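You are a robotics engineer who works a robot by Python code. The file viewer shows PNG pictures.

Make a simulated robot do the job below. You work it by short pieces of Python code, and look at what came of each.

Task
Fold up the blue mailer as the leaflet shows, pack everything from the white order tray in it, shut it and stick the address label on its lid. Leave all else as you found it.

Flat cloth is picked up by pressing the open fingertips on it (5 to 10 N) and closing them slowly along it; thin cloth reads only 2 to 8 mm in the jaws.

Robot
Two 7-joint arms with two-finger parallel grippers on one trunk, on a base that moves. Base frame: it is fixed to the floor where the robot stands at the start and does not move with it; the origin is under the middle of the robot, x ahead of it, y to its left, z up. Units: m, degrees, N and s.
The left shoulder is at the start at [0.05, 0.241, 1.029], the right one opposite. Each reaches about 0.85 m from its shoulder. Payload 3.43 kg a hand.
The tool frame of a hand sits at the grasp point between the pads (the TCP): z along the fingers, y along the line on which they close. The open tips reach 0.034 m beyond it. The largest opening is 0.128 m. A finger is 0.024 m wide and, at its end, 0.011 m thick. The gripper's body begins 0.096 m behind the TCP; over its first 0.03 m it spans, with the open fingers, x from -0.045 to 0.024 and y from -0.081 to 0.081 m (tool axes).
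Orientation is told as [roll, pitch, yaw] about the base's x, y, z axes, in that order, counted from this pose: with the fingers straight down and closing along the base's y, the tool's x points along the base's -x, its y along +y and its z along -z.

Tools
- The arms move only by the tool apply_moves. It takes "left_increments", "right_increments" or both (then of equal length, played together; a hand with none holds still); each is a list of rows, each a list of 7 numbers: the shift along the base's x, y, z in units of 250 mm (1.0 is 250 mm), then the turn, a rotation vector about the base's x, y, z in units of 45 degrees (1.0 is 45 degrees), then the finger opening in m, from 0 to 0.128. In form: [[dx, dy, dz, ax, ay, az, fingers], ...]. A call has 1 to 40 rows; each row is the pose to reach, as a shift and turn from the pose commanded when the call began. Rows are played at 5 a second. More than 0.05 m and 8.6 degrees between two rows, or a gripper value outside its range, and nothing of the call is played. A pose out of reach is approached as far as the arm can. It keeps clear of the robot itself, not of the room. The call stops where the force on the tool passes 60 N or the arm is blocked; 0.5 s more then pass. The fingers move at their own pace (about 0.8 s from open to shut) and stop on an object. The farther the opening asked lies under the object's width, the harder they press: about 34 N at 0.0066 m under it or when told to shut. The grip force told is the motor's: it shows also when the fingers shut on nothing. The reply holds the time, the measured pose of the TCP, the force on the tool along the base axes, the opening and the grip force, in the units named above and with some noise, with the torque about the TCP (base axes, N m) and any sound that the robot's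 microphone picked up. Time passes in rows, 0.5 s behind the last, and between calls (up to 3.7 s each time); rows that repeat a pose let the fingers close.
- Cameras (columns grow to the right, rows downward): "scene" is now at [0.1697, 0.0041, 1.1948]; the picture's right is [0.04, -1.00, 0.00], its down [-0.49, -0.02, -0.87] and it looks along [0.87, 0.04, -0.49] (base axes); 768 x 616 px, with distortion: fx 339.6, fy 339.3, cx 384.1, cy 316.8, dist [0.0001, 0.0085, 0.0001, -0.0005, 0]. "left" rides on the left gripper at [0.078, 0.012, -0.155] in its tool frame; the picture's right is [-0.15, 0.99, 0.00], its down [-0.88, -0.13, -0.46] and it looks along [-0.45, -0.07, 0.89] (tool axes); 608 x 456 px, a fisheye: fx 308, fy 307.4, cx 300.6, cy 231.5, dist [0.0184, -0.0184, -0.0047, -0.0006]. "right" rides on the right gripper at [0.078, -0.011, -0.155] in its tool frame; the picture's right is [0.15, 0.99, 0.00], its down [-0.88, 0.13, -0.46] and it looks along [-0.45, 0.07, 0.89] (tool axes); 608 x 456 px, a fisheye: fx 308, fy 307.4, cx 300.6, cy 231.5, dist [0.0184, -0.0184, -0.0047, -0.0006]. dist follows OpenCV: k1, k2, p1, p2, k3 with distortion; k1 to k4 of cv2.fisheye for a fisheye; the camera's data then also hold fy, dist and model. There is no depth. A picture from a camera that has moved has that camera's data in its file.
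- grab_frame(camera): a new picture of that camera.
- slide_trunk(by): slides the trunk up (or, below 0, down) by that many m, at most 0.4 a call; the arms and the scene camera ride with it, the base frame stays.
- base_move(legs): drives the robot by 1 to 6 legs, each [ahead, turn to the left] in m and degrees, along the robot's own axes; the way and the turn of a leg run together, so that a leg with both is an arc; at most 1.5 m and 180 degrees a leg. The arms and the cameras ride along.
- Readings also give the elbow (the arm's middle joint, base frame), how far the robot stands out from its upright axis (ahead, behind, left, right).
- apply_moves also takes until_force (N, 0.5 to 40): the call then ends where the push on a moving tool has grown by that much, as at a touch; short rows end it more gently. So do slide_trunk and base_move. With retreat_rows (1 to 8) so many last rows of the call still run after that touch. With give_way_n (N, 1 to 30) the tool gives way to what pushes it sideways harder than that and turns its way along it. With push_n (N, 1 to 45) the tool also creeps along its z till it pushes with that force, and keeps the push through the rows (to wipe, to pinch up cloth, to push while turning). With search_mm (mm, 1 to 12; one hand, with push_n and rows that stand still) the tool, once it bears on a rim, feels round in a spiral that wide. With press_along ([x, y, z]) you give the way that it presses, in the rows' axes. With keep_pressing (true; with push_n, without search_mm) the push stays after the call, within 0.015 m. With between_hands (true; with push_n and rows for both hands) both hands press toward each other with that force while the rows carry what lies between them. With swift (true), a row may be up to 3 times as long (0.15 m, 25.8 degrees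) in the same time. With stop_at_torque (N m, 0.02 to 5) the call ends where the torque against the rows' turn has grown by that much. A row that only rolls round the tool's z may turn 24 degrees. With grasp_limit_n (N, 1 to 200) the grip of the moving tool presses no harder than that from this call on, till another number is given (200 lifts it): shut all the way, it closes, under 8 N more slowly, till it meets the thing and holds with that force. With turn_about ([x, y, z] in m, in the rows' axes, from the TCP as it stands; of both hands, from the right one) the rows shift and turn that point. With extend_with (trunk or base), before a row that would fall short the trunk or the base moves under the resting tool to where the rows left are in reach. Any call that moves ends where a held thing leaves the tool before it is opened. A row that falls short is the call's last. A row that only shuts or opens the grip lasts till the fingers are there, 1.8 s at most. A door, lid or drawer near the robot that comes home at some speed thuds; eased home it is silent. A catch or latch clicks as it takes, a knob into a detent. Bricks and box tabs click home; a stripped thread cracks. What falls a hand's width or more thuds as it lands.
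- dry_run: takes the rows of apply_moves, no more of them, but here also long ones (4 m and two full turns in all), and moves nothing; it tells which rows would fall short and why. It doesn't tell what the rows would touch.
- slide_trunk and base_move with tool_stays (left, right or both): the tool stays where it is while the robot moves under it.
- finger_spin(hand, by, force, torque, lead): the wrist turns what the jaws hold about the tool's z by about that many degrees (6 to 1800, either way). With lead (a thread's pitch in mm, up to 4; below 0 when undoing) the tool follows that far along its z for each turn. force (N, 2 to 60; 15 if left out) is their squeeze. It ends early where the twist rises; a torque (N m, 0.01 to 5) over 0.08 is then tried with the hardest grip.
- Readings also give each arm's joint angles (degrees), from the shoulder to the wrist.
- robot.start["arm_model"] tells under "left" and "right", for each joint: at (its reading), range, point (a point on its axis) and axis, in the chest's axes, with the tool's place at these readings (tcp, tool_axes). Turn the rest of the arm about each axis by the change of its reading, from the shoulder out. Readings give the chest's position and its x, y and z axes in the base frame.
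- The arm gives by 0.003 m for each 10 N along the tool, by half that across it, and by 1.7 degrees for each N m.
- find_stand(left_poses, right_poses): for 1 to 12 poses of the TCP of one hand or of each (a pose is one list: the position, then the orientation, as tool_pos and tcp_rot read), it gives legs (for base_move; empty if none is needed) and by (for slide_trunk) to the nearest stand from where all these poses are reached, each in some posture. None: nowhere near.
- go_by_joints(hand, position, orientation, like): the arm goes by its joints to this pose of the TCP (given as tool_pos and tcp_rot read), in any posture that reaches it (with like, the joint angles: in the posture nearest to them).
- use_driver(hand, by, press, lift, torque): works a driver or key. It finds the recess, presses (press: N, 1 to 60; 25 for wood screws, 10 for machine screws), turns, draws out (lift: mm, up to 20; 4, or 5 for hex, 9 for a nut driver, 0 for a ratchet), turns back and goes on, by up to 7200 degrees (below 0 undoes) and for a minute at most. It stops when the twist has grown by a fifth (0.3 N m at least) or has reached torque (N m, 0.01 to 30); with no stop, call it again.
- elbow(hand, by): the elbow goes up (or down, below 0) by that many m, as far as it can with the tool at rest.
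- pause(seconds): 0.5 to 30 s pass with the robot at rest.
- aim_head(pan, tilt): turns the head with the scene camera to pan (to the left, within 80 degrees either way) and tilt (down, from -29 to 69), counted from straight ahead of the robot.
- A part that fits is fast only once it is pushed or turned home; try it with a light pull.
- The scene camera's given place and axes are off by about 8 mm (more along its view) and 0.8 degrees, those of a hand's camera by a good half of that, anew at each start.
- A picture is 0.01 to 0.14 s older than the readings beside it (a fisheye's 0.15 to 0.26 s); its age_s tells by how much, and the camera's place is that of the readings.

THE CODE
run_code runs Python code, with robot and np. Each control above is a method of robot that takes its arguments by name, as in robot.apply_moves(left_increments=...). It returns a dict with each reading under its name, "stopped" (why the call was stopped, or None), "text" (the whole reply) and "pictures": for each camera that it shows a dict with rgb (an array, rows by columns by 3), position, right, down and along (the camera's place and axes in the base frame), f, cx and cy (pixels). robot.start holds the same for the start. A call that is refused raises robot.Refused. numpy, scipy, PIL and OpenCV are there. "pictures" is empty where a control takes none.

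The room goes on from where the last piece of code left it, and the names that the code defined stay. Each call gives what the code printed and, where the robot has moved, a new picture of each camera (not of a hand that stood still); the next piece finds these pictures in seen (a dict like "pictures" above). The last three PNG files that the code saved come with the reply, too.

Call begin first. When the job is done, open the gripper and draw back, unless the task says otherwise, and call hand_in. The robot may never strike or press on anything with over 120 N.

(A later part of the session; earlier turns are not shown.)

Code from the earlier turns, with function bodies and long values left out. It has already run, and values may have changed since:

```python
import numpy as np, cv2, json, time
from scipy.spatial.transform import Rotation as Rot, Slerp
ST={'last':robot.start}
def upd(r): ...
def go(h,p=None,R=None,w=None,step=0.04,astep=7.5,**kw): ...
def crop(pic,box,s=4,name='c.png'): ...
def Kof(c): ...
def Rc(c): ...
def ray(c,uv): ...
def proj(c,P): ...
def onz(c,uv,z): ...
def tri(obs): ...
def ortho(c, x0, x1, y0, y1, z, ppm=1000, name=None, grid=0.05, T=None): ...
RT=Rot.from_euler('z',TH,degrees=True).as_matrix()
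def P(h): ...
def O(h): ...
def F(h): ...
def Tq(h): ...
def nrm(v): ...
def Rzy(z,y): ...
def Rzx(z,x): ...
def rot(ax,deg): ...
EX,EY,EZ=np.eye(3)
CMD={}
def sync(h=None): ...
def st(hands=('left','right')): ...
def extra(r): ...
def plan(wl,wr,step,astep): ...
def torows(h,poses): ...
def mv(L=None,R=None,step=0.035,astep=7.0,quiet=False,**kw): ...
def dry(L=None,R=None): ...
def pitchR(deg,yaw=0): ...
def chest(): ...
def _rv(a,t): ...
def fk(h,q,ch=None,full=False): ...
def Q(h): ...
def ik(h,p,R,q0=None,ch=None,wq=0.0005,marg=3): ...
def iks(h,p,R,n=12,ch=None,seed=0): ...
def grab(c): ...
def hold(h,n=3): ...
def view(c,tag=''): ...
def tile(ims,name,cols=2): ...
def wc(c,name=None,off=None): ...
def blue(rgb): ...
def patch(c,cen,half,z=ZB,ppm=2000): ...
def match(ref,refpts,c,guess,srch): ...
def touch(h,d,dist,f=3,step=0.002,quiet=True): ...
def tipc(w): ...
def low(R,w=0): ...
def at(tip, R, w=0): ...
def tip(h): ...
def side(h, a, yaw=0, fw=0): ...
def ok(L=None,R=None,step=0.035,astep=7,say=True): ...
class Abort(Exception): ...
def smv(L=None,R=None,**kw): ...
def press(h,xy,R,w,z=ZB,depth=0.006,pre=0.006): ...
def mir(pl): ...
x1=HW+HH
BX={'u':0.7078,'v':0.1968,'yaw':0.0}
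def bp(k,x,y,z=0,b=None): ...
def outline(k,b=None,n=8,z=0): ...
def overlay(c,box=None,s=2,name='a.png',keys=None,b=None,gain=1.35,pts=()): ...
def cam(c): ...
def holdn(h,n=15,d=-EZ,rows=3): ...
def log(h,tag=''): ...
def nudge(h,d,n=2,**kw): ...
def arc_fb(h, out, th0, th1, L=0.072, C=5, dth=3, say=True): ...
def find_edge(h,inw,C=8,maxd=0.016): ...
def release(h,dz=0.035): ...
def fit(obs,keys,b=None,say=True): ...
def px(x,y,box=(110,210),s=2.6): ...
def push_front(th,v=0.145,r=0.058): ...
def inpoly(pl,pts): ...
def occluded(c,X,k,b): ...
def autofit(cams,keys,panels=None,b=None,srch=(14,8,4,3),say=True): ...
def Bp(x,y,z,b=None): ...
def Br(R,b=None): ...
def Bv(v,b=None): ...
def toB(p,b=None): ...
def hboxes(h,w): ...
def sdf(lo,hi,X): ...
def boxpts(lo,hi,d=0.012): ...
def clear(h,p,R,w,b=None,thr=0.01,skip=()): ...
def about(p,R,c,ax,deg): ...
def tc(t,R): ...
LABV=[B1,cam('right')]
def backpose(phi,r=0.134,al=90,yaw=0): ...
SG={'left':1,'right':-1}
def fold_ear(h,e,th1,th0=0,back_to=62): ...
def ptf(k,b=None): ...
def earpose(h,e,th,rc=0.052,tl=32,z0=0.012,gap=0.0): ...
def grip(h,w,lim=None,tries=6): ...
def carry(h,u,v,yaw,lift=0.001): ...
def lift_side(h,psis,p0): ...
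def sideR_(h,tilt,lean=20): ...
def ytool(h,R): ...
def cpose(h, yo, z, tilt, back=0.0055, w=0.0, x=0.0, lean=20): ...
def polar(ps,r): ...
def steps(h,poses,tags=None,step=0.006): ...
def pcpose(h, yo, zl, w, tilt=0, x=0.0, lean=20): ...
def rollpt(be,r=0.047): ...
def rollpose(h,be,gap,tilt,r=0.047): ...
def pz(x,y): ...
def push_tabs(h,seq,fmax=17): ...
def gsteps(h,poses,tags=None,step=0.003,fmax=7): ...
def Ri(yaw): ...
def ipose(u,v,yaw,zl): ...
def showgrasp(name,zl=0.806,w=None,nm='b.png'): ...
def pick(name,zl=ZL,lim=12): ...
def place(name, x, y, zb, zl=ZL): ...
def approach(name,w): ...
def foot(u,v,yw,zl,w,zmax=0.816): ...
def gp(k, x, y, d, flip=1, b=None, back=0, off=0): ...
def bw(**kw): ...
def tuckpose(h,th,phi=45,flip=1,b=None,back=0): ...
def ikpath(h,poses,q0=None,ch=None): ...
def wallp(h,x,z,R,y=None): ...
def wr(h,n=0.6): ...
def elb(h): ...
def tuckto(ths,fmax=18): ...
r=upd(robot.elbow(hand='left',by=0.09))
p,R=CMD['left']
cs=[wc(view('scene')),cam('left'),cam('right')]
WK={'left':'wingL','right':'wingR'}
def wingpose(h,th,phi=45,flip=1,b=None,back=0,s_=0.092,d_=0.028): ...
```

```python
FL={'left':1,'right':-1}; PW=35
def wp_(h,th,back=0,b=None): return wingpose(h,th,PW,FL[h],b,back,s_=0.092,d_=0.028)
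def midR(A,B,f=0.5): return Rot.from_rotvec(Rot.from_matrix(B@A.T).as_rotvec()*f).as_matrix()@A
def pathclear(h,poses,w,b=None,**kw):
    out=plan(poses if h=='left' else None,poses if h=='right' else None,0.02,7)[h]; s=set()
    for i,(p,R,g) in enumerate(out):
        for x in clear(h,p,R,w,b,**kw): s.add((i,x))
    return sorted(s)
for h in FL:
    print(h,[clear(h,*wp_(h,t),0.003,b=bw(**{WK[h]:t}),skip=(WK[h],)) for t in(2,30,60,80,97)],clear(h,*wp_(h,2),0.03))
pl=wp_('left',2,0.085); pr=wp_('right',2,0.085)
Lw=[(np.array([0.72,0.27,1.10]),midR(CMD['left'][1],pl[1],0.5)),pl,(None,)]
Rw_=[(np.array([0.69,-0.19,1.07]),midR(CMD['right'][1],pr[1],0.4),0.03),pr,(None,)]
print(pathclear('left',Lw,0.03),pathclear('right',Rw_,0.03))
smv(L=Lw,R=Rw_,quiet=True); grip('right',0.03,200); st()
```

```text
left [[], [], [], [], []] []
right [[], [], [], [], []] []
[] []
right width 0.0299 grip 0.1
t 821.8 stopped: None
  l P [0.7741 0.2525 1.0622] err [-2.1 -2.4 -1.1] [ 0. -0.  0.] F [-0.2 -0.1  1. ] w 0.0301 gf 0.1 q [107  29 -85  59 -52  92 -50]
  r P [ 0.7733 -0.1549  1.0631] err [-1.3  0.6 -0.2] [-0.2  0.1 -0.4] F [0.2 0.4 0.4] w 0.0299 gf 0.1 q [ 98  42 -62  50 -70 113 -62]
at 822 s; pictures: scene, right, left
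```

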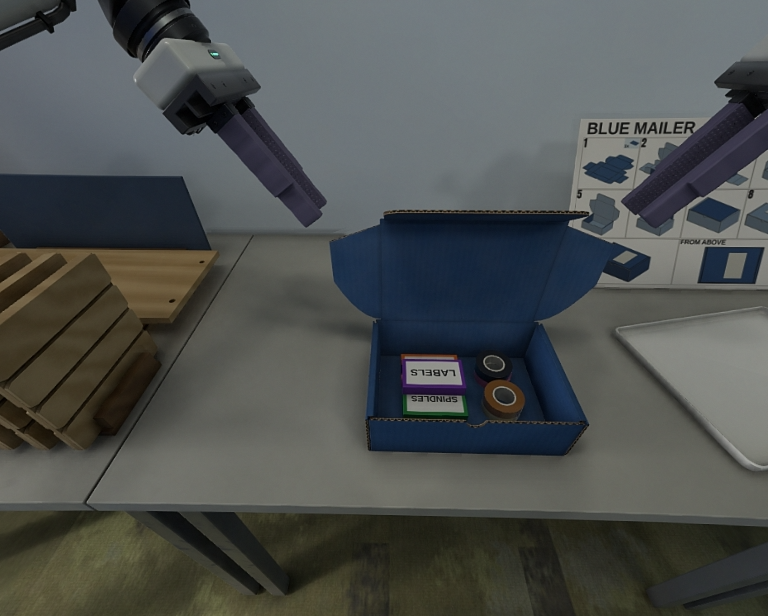

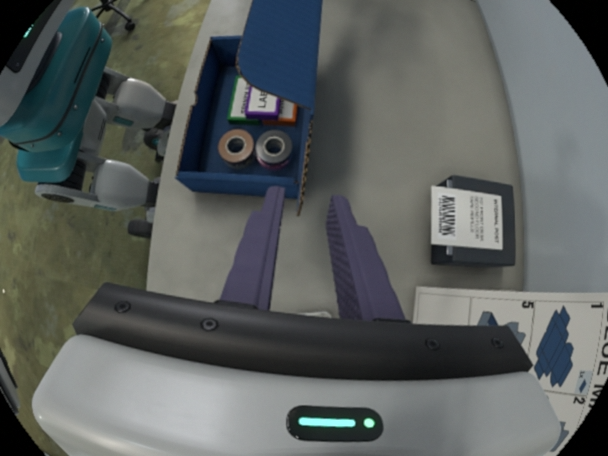

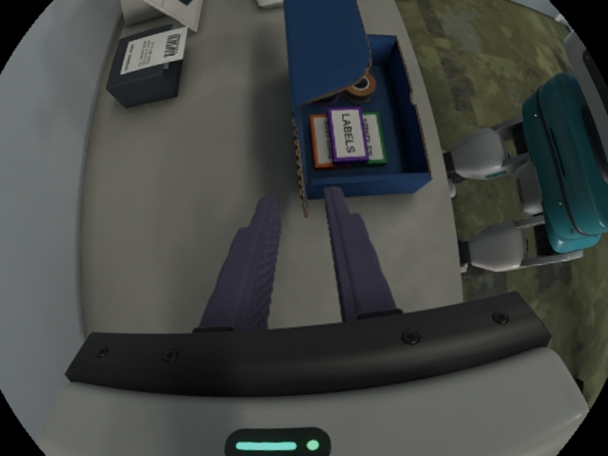

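```python
cl=wc(view('left')); cr=cam('right'); LABV+= [cl,cr]; LV2=(cl,cr)
r=mv(L=[wp_('left',2,0.05),wp_('left',2)],R=[wp_('right',2,0.05),wp_('right',2)],step=0.005,until_force=3,quiet=True); extra(r)
mv(L=[(None,),(None,)],R=[(None,),(None,)],quiet=True); st()
print(ok(L=[wp_('left',t) for t in range(5,98,4)],R=[wp_('right',t) for t in range(5,98,4)]))
```

```text
t 826.6 stopped: None
  l P [0.7703 0.2047 0.9941] err [-1.8 -1.5  0.4] [ 0. -0.  0.] F [1.  0.3 0.1] w 0.0301 gf 0.0 q [102  28 -87  68 -55  81 -47]
  r P [ 0.7683 -0.1075  0.9952] err [-2.5 -0.7  1.5] [-0.2  0.1 -0.5] F [-0.1  1.   0.7] w 0.0299 gf 0.1 q [ 90  46 -66  66 -66 100 -57]
(True, 'every row is in reach')
at 827 s; pictures: scene, right, left
```

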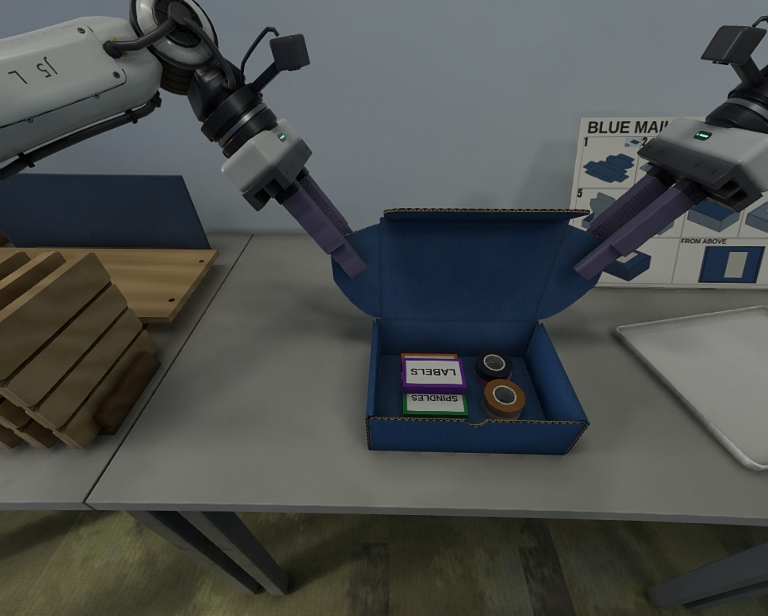

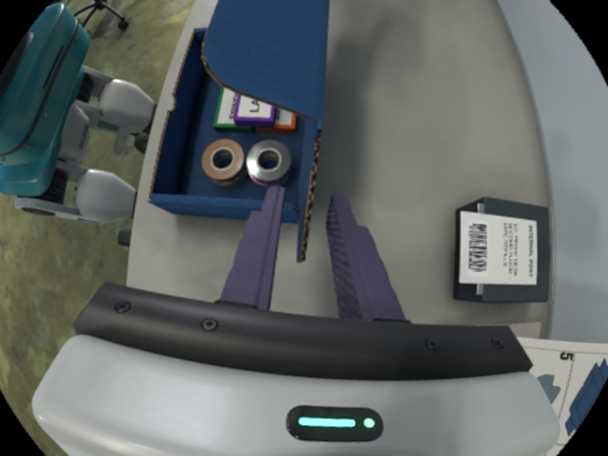

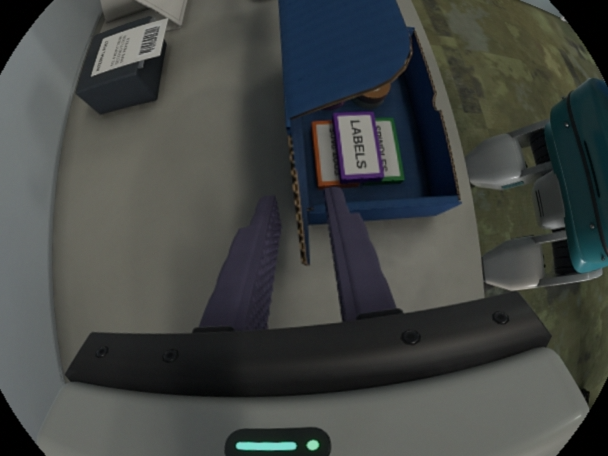

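```python
LV3=(wc(view('left')),cam('right'))
for i in range(3): r=mv(L=[(None,None,0.0),(None,)],R=[(None,None,0.0),(None,)],quiet=True)
st()
WO={'left':np.zeros(3),'right':np.zeros(3)}
def wr2(n=0.6):
    r=upd(robot.pause(seconds=n)); return {h:RT.T@np.array(r[h+'_mean force']) for h in('left','right')}
def wingsto(ths,b=None,fmax=16):
    for t in ths:
        q={h:wp_(h,t,b=b) for h in WO}
        smv(L=[(q['left'][0]+WO['left'],q['left'][1])],R=[(q['right'][0]+WO['right'],q['right'][1])],step=0.004,astep=3,quiet=True)
        f=wr2()
        for h in WO: WO[h]+=np.clip((f[h]-[0,0,0.5])*[0,1,1]*0.00016,-0.0015,0.0015)
        print(t,'Fl',np.round(f['left'],1),'Fr',np.round(f['right'],1),'Tz',round(Tq('left')[2],2),round(Tq('right')[2],2),'w',ST['last']['left_width'],ST['last']['right_width'],'off',np.round(WO['left']*1000,1),np.round(WO['right']*1000,1))
        if max(np.linalg.norm(v) for v in f.values())>fmax: print('high force'); break
wingsto([2,10,20,30,40,50,60])
```

```text
t 829.1 stopped: None
  l P [0.7703 0.2048 0.994 ] err [-1.7 -1.4  0.3] [ 0.  -0.1  0.1] F [-0.4  0.1  0.5] w 0.0021 gf 34.0 q [102  28 -87  68 -55  81 -47]
  r P [ 0.7686 -0.1076  0.9951] err [-2.3 -0.8  1.4] [-0.1 -0.1 -0.5] F [ 0.2 -0.3  0.4] w 0.0022 gf 34.4 q [ 90  46 -66  66 -66 100 -57]
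2 Fl [ 0.1  0.5 -0.3] Fr [-0.4  0.1  0. ] Tz 0.03 0.02 w 0.0021 0.0022 off [ 0.   0.1 -0.1] [ 0.   0.  -0.1]
10 Fl [ 0.7 -1.1  2.8] Fr [0.2 0.8 0.4] Tz -0.07 0.08 w 0.0021 0.0022 off [ 0.  -0.1  0.2] [ 0.   0.2 -0.1]
20 Fl [-0.1 -2.   1.1] Fr [0.5 0.8 2.1] Tz -0.15 0.09 w 0.0021 0.0022 off [ 0.  -0.4  0.3] [0.  0.3 0.2]
30 Fl [-0.   2.  -0.1] Fr [ 0.2 -0.3  2.8] Tz -0.05 0.13 w 0.0021 0.0022 off [ 0.  -0.1  0.2] [0.  0.2 0.5]
40 Fl [0.8 0.6 2.4] Fr [ 0.5 -0.6 -0.6] Tz -0.05 0.07 w 0.0021 0.0022 off [ 0.  -0.   0.5] [0.  0.1 0.4]
50 Fl [-0.5  0.5 -0.1] Fr [ 0.4 -0.7 -1.5] Tz -0.11 0.05 w 0.0021 0.0022 off [0.  0.1 0.4] [0. 0. 0.]
60 Fl [-0.4  1.4 -1.3] Fr [ 0.6 -1.6 -0.8] Tz -0.04 0.04 w 0.0021 0.0022 off [0.  0.3 0.1] [ 0.  -0.2 -0.2]
at 841 s; pictures: scene, right, left
```

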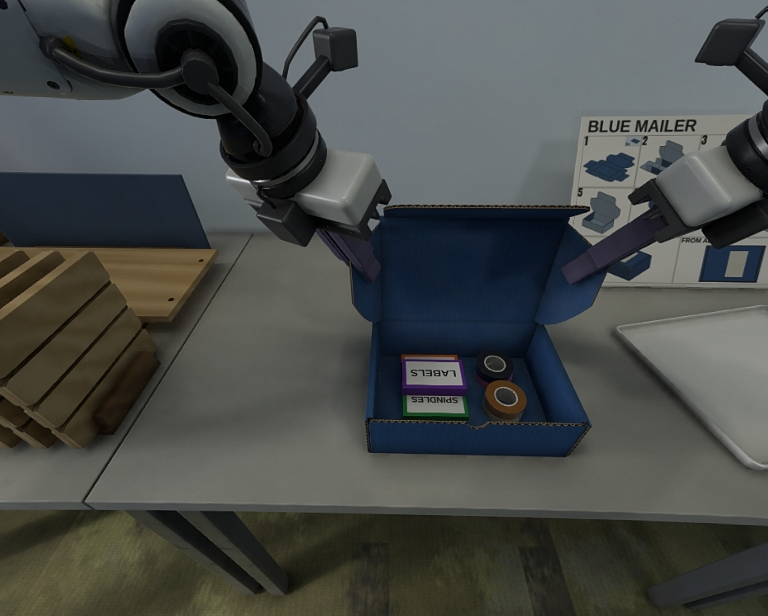

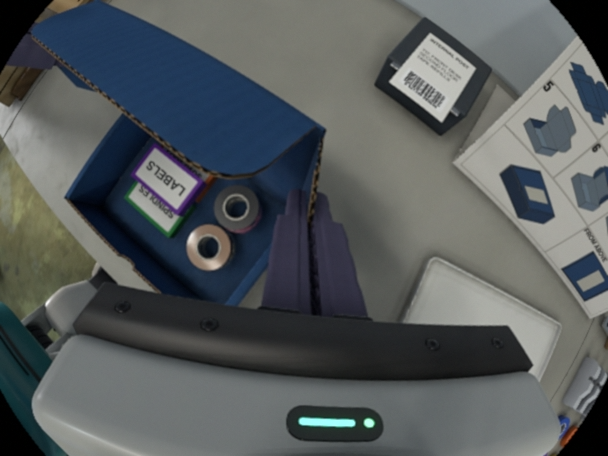

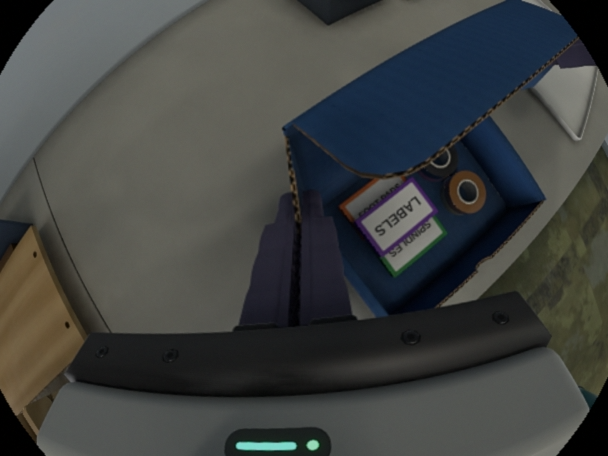

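```python
LV4=wc(view('right'))
wingsto([70,80,88,96]); st()
for l in (10,20,30):
    print(l,ok(L=[wp_('left',96,b=bw(lid=k)) for k in range(2,l+1,2)],R=[wp_('right',96,b=bw(lid=k)) for k in range(2,l+1,2)]))
```

```text
70 Fl [-0.  -0.2  0.3] Fr [ 0.2 -0.6 -1.3] Tz -0.06 0.07 w 0.0021 0.0022 off [0.  0.3 0.1] [ 0.  -0.3 -0.5]
80 Fl [0.5 0.6 0.3] Fr [ 0.2 -0.3  0.1] Tz -0.03 0.08 w 0.0021 0.0022 off [0.  0.4 0.1] [ 0.  -0.4 -0.5]
88 Fl [ 0.   2.3 -0.2] Fr [-0.3 -1.8  2.2] Tz 0.02 0.04 w 0.0021 0.0022 off [ 0.   0.7 -0. ] [ 0.  -0.7 -0.2]
96 Fl [-0.7  2.5  2.4] Fr [ 0.2 -2.3  0.3] Tz 0.01 -0.05 w 0.0021 0.0022 off [0.  1.1 0.3] [ 0.  -1.  -0.3]
t 848.0 stopped: None
  l P [0.7242 0.1541 0.9983] err [-1.9 -0.8  0.9] [-0.  -0.1 -0. ] F [0.5 1.8 3.2] w 0.0021 gf 34.3 q [ 129   11 -109   98  -84   75   88]
  r P [ 0.7244 -0.0559  0.9967] err [-1.  -0.8 -0.5] [ 0.2 -0.1 -0.3] F [ 1.  -2.6  0.6] w 0.0022 gf 34.1 q [ 101   46  -76  115 -104   99   74]
10 (True, 'every row is in reach')
20 (True, 'every row is in reach')
DRY: right hand would fall short: row 13, 14, 15 (row 13: joint 4 at its end (1 is at the shoulder); short by 0.007 m and 2.0 degrees; the last pose is in reach with the trunk moved by -0.1 m; with extend_with the robot looks for a place from which the rows are in reach)
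30 (False, 'right hand would fall short: row 13, 14, 15 (row 13: joint 4 at its end (1 is at the shoulder); short by 0.007 m and 2.0 degrees; the last pose is in reach with the trunk moved by -0.1 m; with extend_with the robot looks for a place from which the rows are in reach)')
at 848 s; pictures: scene, right, left
```

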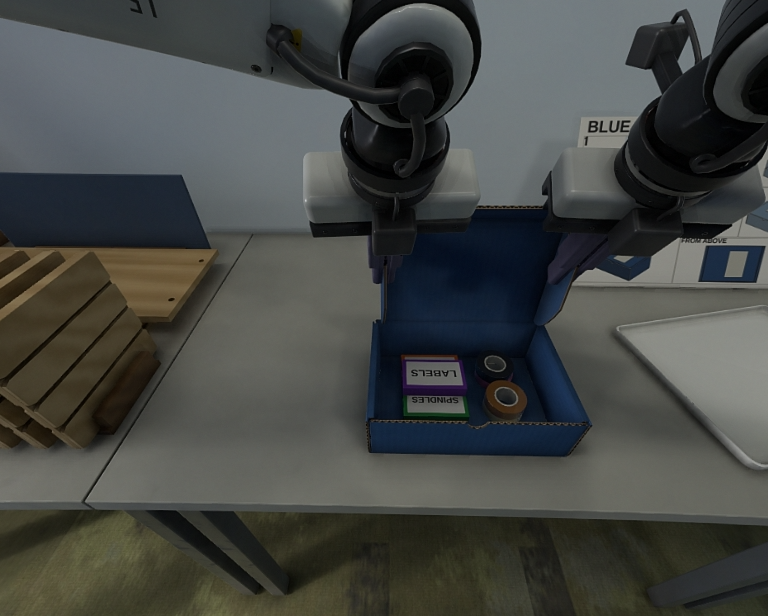

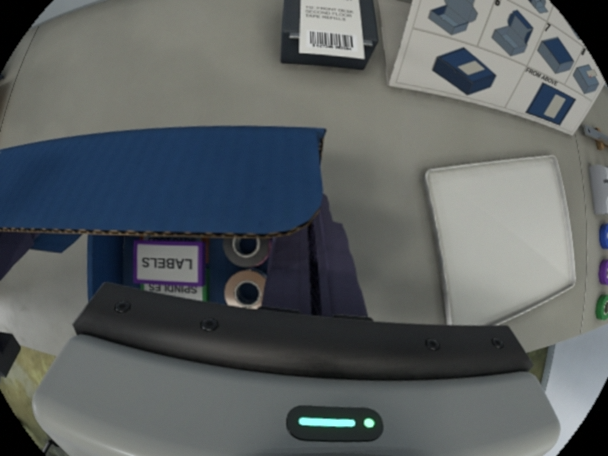

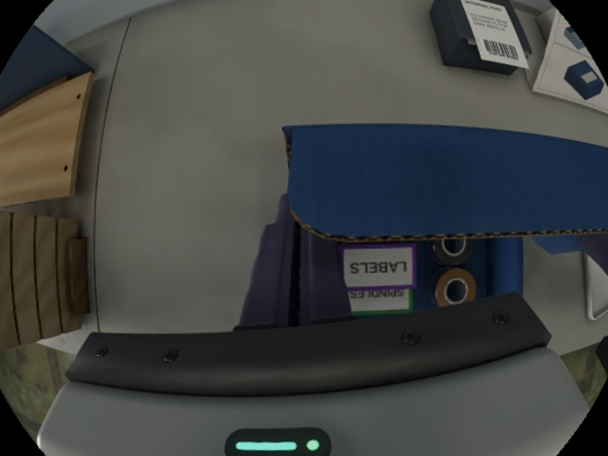

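```python
U0=BX['u']
def bl(du,l):  # hinge fixed in space: back wall as it is, the lid turned by l
    return bw(u=U0+du,lid=l)
for du in(0.07,0.09):
  for l in (45,55,60):
    bs=[bl(du*k/4,0) for k in range(1,5)]+[bl(du,k) for k in range(4,l+1,4)]
    print(du,l,ok(L=[wp_('left',95,b=b) for b in bs],R=[wp_('right',95,b=b) for b in bs],say=False))
for l in (30,45,55,60):
    b=bl(0.09,l); b.update(wingL=95,wingR=95)
    print(l,[clear(h,*wp_(h,95,b=b),0.003,b=b,skip=(WK[h],)) for h in WO])
```

```text
0.07 45 (True, 'every row is in reach')
0.07 55 (False, 'right hand would fall short: row 16, 17 (row 16: joint 3, 4, 5 at its end (1 is at the shoulder); short by 0.01 m and 4.0 degrees; another posture of the arm reaches the last pose; with extend_with the robot looks for a place from which the rows are in reach)')
0.07 60 (False, 'right hand would fall short: row 16, 17, 18, 19 (row 16: joint 3, 4, 5 at its end (1 is at the shoulder); short by 0.01 m and 4.0 degrees; another posture of the arm reaches the last pose; with extend_with the robot looks for a place from which the rows are in reach)')
0.09 45 (True, 'every row is in reach')
0.09 55 (False, 'right hand would fall short: row 16, 17 (row 16: joint 3, 5 at its end (1 is at the shoulder); short by 0.01 m and 4.0 degrees; another posture of the arm reaches the last pose; with extend_with the robot looks for a place from which the rows are in reach)')
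0.09 60 (False, 'right hand would fall short: row 16, 17, 18, 19 (row 16: joint 3, 5 at its end (1 is at the shoulder); short by 0.01 m and 4.0 degrees; another posture of the arm reaches the last pose; with extend_with the robot looks for a place from which the rows are in reach)')
30 [[], []]
45 [[], []]
55 [[], []]
60 [[], []]
at 848 s; pictures: scene
```

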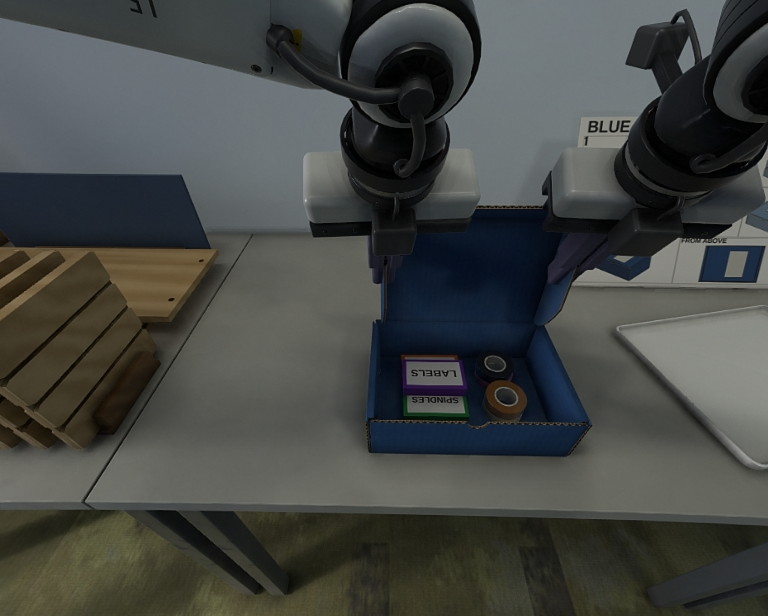

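```python
V0=BX['v']; BX.update(wingL=96,wingR=96)
def bl(f,l): return bw(u=U0+0.08*f,v=V0+0.06*f,lid=l)
for l in (48,56,60):
    bs=[bl(k/4,0) for k in range(1,5)]+[bl(1,k) for k in range(4,l+1,4)]
    print(l,ok(L=[wp_('left',95,b=b) for b in bs],R=[wp_('right',95,b=b) for b in bs],say=False))
print(elb('left'),elb('right'))
for f_ in (0.15,0.4,0.7,1.0): wingsto([95.5],b=bl(f_,0))
print(elb('left'),elb('right'))
BX.update(u=U0+0.08,v=V0+0.06)
```

```text
48 (True, 'every row is in reach')
56 (True, 'every row is in reach')
60 (False, 'right hand would fall short: row 19 (row 19: joint 3, 5 at its end (1 is at the shoulder); short by 0.01 m and 4.0 degrees; another posture of the arm reaches the last pose; with extend_with the robot looks for a place from which the rows are in reach)')
[0.5129 0.4197 1.2535] [ 0.5063 -0.3113  1.1137]
95.5 Fl [-0.5 -0.1 -0.3] Fr [-1.1 -0.5  2.7] Tz -0.07 0.01 w 0.0021 0.0022 off [0.  1.1 0.1] [ 0.  -1.1  0.1]
95.5 Fl [-0.6  0.3  0.5] Fr [-0.2  0.3 -2. ] Tz -0.01 0.06 w 0.0021 0.0022 off [0.  1.2 0.1] [ 0.  -1.1 -0.3]
95.5 Fl [-0.8 -1.8 -0.1] Fr [ 0.1  1.6 -0.3] Tz -0.13 0.14 w 0.0021 0.0022 off [0.  0.9 0.1] [ 0.  -0.8 -0.4]
95.5 Fl [-0.3  1.2  2.4] Fr [-0.4 -2.4  0.1] Tz 0.03 -0.06 w 0.0021 0.0022 off [0.  1.1 0.4] [ 0.  -1.2 -0.5]
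[0.5219 0.454  1.228 ] [ 0.5556 -0.2378  1.1138]
at 857 s; pictures: scene, right, left
```

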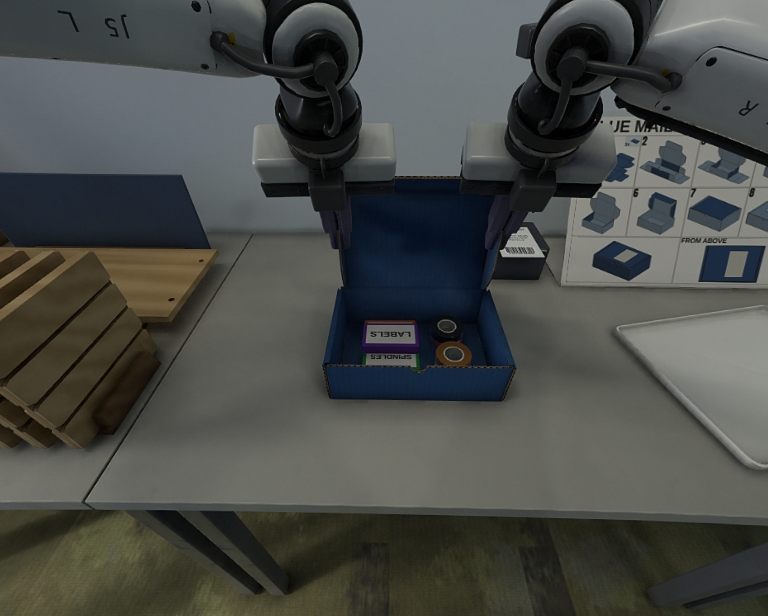

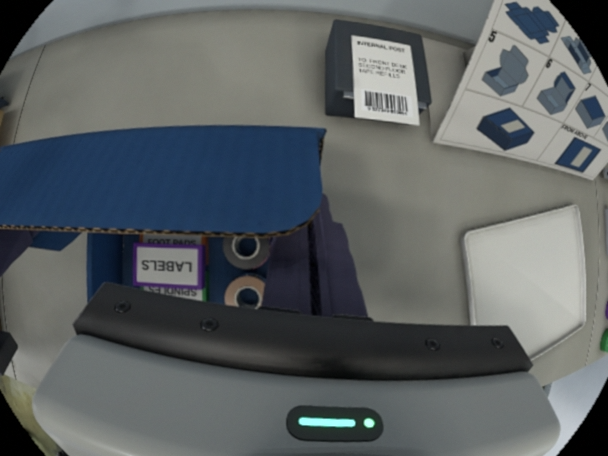

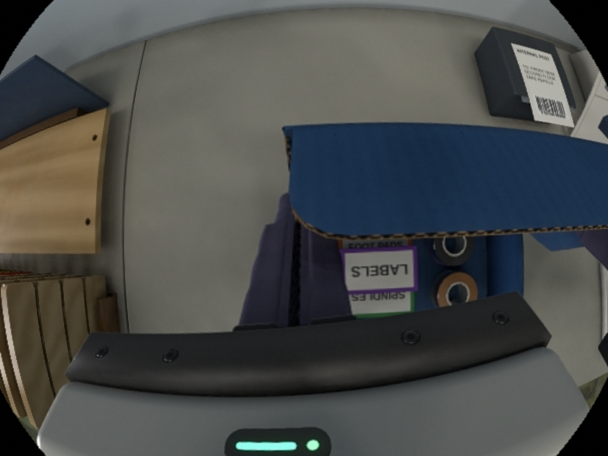

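```python
LV5=(wc(view('left')),cam('right'),cam('scene'))
for l in (6,12,18,24,30):
    print('lid',l,end=' '); wingsto([95.5],b=bw(lid=l),fmax=10)
    if max(np.linalg.norm(F(h)) for h in WO)>10: break
print(elb('left'),elb('right'))
c=wc(view('scene')); overlay(c,(290,170,550,420),3.5,'a.png',keys=['lid','tuck','wingL','wingR','front','back'],b=bw(lid=l,wingL=95.5,wingR=95.5));
```

```text
lid 6 95.5 Fl [1.1 0.7 1.4] Fr [-0.4  1.8  1.8] Tz -0.03 0.11 w 0.0021 0.0022 off [0.  1.2 0.5] [ 0.  -0.9 -0.3]
lid 12 95.5 Fl [-0.   0.8  1.3] Fr [ 0.5 -2.2  0.4] Tz -0.01 -0.06 w 0.0021 0.0022 off [0.  1.3 0.6] [ 0.  -1.3 -0.3]
lid 18 95.5 Fl [-0.3  0.8  1.7] Fr [-0.3 -0.2  1.9] Tz -0.03 0.02 w 0.0021 0.0022 off [0.  1.4 0.8] [ 0.  -1.3 -0.1]
lid 24 95.5 Fl [0.1 0.1 2.5] Fr [-1.2 -0.   0.6] Tz -0.07 0.07 w 0.0021 0.0022 off [0.  1.5 1.1] [ 0.  -1.3 -0.1]
lid 30 95.5 Fl [ 0.2 -1.3 -1. ] Fr [-0.4  0.9  2.8] Tz -0.09 0.07 w 0.0021 0.0022 off [0.  1.2 0.9] [ 0.  -1.2  0.3]
[0.5108 0.4583 1.2371] [ 0.5311 -0.2829  1.0819]
at 867 s; pictures: scene, right, left, a.png
```

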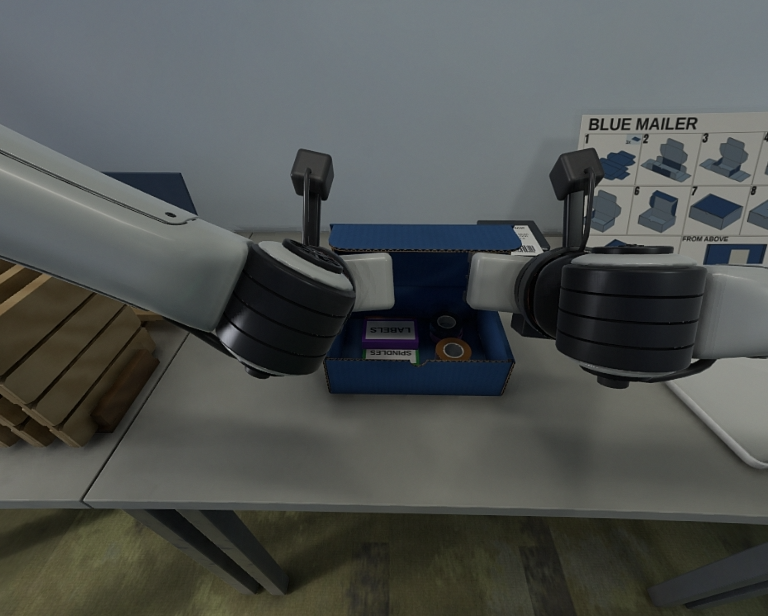

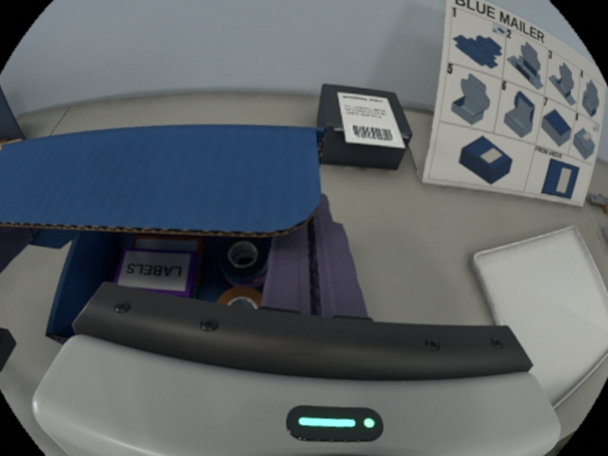

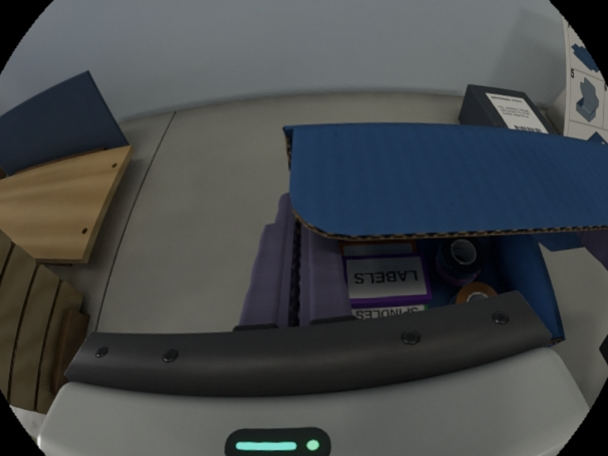

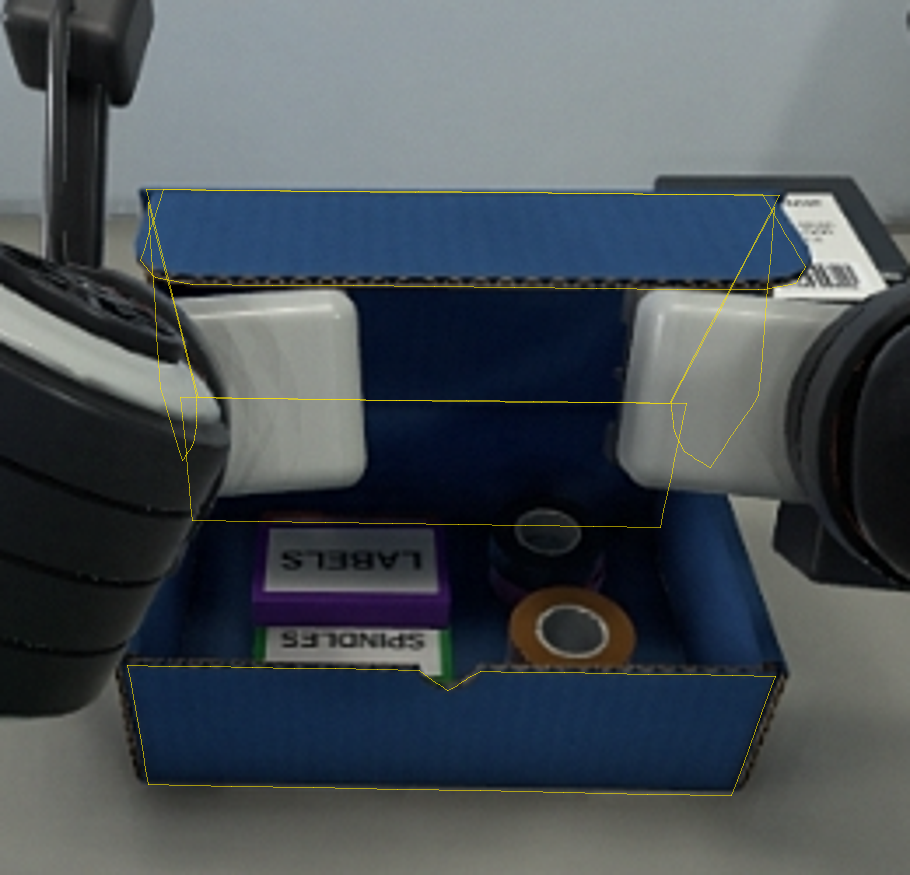

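```python
for l in (36,42,47,52,56):
    print('lid',l,end=' '); wingsto([95.5],b=bw(lid=l),fmax=10); print('   elbows',np.round(elb('left'),2),np.round(elb('right'),2))
    if max(np.linalg.norm(F(h)) for h in WO)>10 or elb('right')[2]<0.93: break
BX.update(lid=l,wingL=95.5,wingR=95.5); st()
c=wc(view('scene')); overlay(c,(290,200,550,420),3.5,'a.png',keys=['lid','tuck','wingL','wingR','front','back']);
```

```text
lid 36 95.5 Fl [0.2 0.  0.9] Fr [0.5 0.4 2.8] Tz -0.05 0.05 w 0.0021 0.0022 off [0.  1.2 1. ] [ 0.  -1.1  0.7]
   elbows [0.52 0.44 1.22] [ 0.53 -0.28  1.07]
lid 42 95.5 Fl [0.7 0.4 3. ] Fr [ 1.1  0.  -0.3] Tz -0.04 0.06 w 0.0021 0.0022 off [0.  1.3 1.4] [ 0.  -1.1  0.5]
   elbows [0.54 0.43 1.21] [ 0.54 -0.27  1.1 ]
lid 47 95.5 Fl [ 0.4  0.4 -0.9] Fr [-0.2 -0.4  2.4] Tz -0.01 0.02 w 0.0021 0.0022 off [0.  1.4 1.1] [ 0.  -1.1  0.8]
   elbows [0.54 0.41 1.2 ] [ 0.55 -0.22  1.17]
lid 52 95.5 Fl [-0.1  1.5  1.2] Fr [ 1.  -1.1  1.4] Tz 0.0 -0.04 w 0.0021 0.0022 off [0.  1.6 1.3] [ 0.  -1.3  1. ]
   elbows [0.55 0.39 1.18] [ 0.56 -0.16  1.19]
lid 56 95.5 Fl [ 0.4 -0.9  2.5] Fr [ 0.1 -0.4 -0.5] Tz -0.02 0.0 w 0.0021 0.0022 off [0.  1.5 1.6] [ 0.  -1.4  0.8]
   elbows [0.56 0.38 1.16] [ 0.57 -0.13  1.18]
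t 876.1 stopped: None
  l P [0.719  0.2159 0.9143] err [-1.4 -0.7  1.1] [ 0.   0.2 -0.2] F [ 0.4 -1.3  2.9] w 0.0021 gf 34.0 q [ 111    2 -138  128 -163  107  150]
  r P [0.7164 0.0053 0.9137] err [-3.2  1.1  0.7] [0.3 0.1 0. ] F [-0.8  0.4 -1.2] w 0.0022 gf 34.0 q [ 115    7 -147  134 -165  108  157]
at 877 s; pictures: scene, right, left, a.png
```

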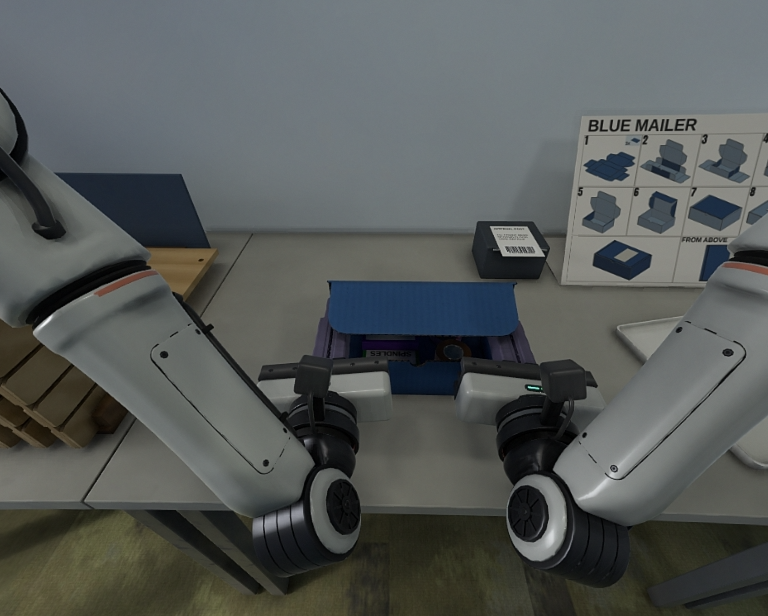

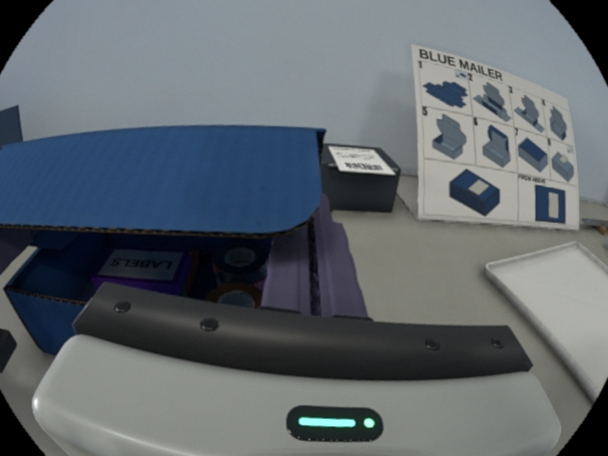

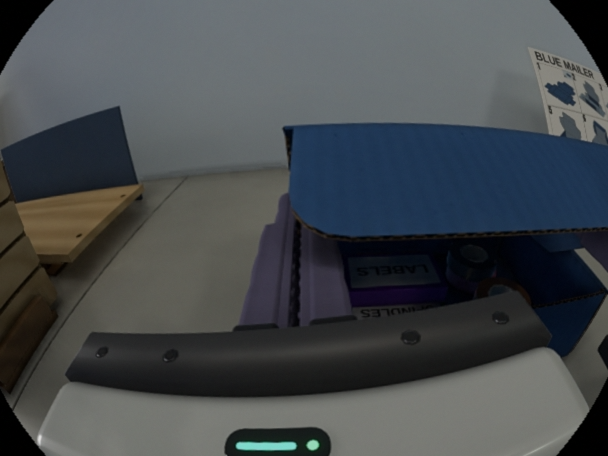

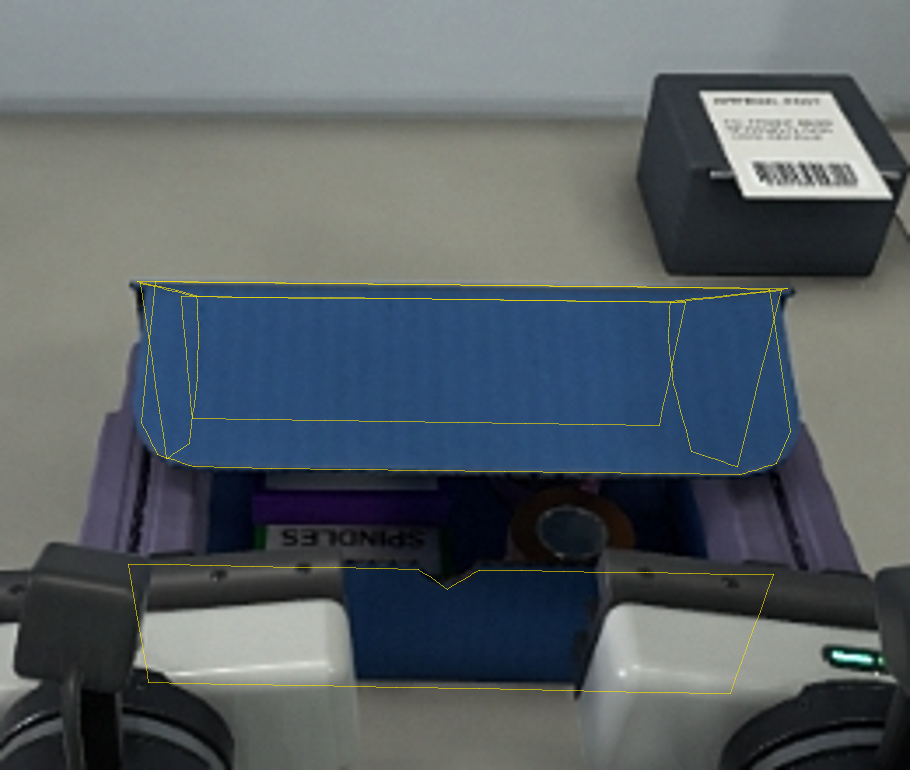

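```python
for i in range(2): r=mv(L=[(None,None,0.026),(None,)],R=[(None,None,0.026),(None,)],quiet=True)
st()
def retreat(h):
    p,R=CMD[h]; s=SG[h]
    p1=p-R[:,2]*0.058+[0,s*0.005,0]; R1=R
    return [(p1,R1),(p1+[0,s*0.03,0],R1),(p1+[0.0,s*0.075,0.015],rot(EZ,-s*15)@rot(EY,15)@R1)]
print(ok(L=retreat('left'),R=retreat('right')))
c=wc(view('scene')); autofit([c],['u','v','lid'],panels=['tuck','lid'],b=bw(),srch=(14,8,4))
```

```text
t 878.3 stopped: None
  l P [0.7189 0.216  0.9141] err [-1.5 -0.6  0.9] [ 0.   0.2 -0.2] F [ 0.   0.3 -0.5] w 0.0261 gf 0.1 q [ 111    2 -138  128 -163  107  150]
  r P [0.7164 0.0053 0.9138] err [-3.2  1.1  0.8] [ 0.3  0.1 -0.2] F [ 0.2 -0.9 -0.6] w 0.0261 gf 0.1 q [ 115    7 -147  134 -165  108  157]
DRY: left hand would fall short: row 5, 6, 7 (row 5: joint 3, 4 at its end (1 is at the shoulder); short by 0.013 m and 6.0 degrees; the last pose is in reach with the trunk moved by 0.1 m; with extend_with the robot looks for a place from which the rows are in reach)
right hand would fall short: row 2, 3, 4, 5, 6, 7 (row 2: joint 3, 4, 6 at its end (1 is at the shoulder); short by 0.011 m and 0.0 degrees; the last pose is in reach with the trunk moved by 0.15 m; with extend_with the robot looks for a place from which the rows are in reach)
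(False, 'left hand would fall short: row 5, 6, 7 (row 5: joint 3, 4 at its end (1 is at the shoulder); short by 0.013 m and 6.0 degrees; the last pose is in reach with the trunk moved by 0.1 m; with extend_with the robot looks for a place from which the rows are in reach)\nright hand would fall short: row 2, 3, 4, 5, 6, 7 (row 2: joint 3, 4, 6 at its end (1 is at the shoulder); short by 0.011 m and 0.0 degrees; the last pose is in reach with the trunk moved by 0.15 m; with extend_with the robot looks for a place from which the rows are in reach)')
{'u': 0.7531, 'v': 0.1122, 'lid': 56.6} med 0.53 {'tuck': 21}
at 879 s; pictures: scene, right, left
```

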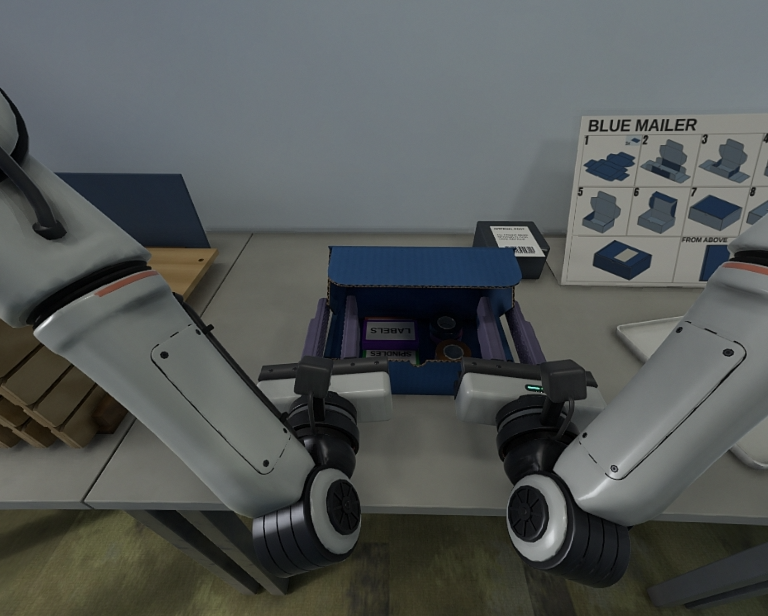

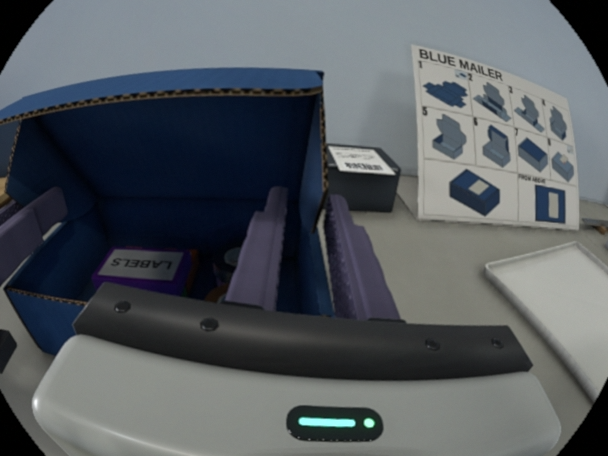

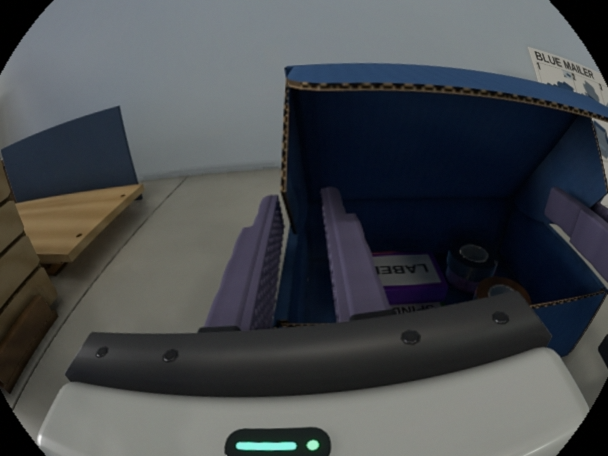

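```python
cs=[cam('scene'),cam('left'),cam('right')]
BX.update(lid=36,wingL=86,wingR=86,back=88,u=0.761)
autofit(cs,['lid','tuck'],panels=['tuck','lid'],srch=(14,8,4))
tile([overlay(cs[0],(290,220,550,420),3,None,keys=['lid','tuck','wingL','wingR','front','back']),overlay(cs[1],(240,40,608,340),2,None,keys=['lid','tuck','wingL','wingR','front','back'],gain=2),overlay(cs[2],(0,40,368,340),2,None,keys=['lid','tuck','wingL','wingR','front','back'],gain=2)],'a.png')
def retreat(h):
    p,R=CMD[h]; s=SG[h]; t=p+R[:,2]*0.034
    R1=rot(EY,10)@R; R2=rot(EY,22)@R; R3=rot(EZ,-s*20)@rot(EY,35)@R
    return [(tc(t+[-0.02,s*0.005,-0.003],R1),R1),(tc(t+[-0.04,s*0.007,-0.006],R2),R2),(tc(t+[-0.04,s*0.045,-0.006],R2),R2),(tc(t+[-0.04,s*0.09,0.01],R3),R3)]
print(ok(L=retreat('left'),R=retreat('right')))
for h in WO: print(h,pathclear(h,retreat(h),0.026,thr=0.006))
```

```text
{'lid': 37.2, 'tuck': 63.3} med 0.61 {'tuck': 111, 'lid': 8}
DRY: right hand would fall short: row 5, 6, 7, 8, 9, 10 (row 5: joint 4 at its end (1 is at the shoulder); short by 0.016 m and 0.0 degrees; another posture of the arm reaches the last pose; with extend_with the robot looks for a place from which the rows are in reach)
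(False, 'right hand would fall short: row 5, 6, 7, 8, 9, 10 (row 5: joint 4 at its end (1 is at the shoulder); short by 0.016 m and 0.0 degrees; another posture of the arm reaches the last pose; with extend_with the robot looks for a place from which the rows are in reach)')
left []
right []
at 879 s; pictures: scene, a.png
```

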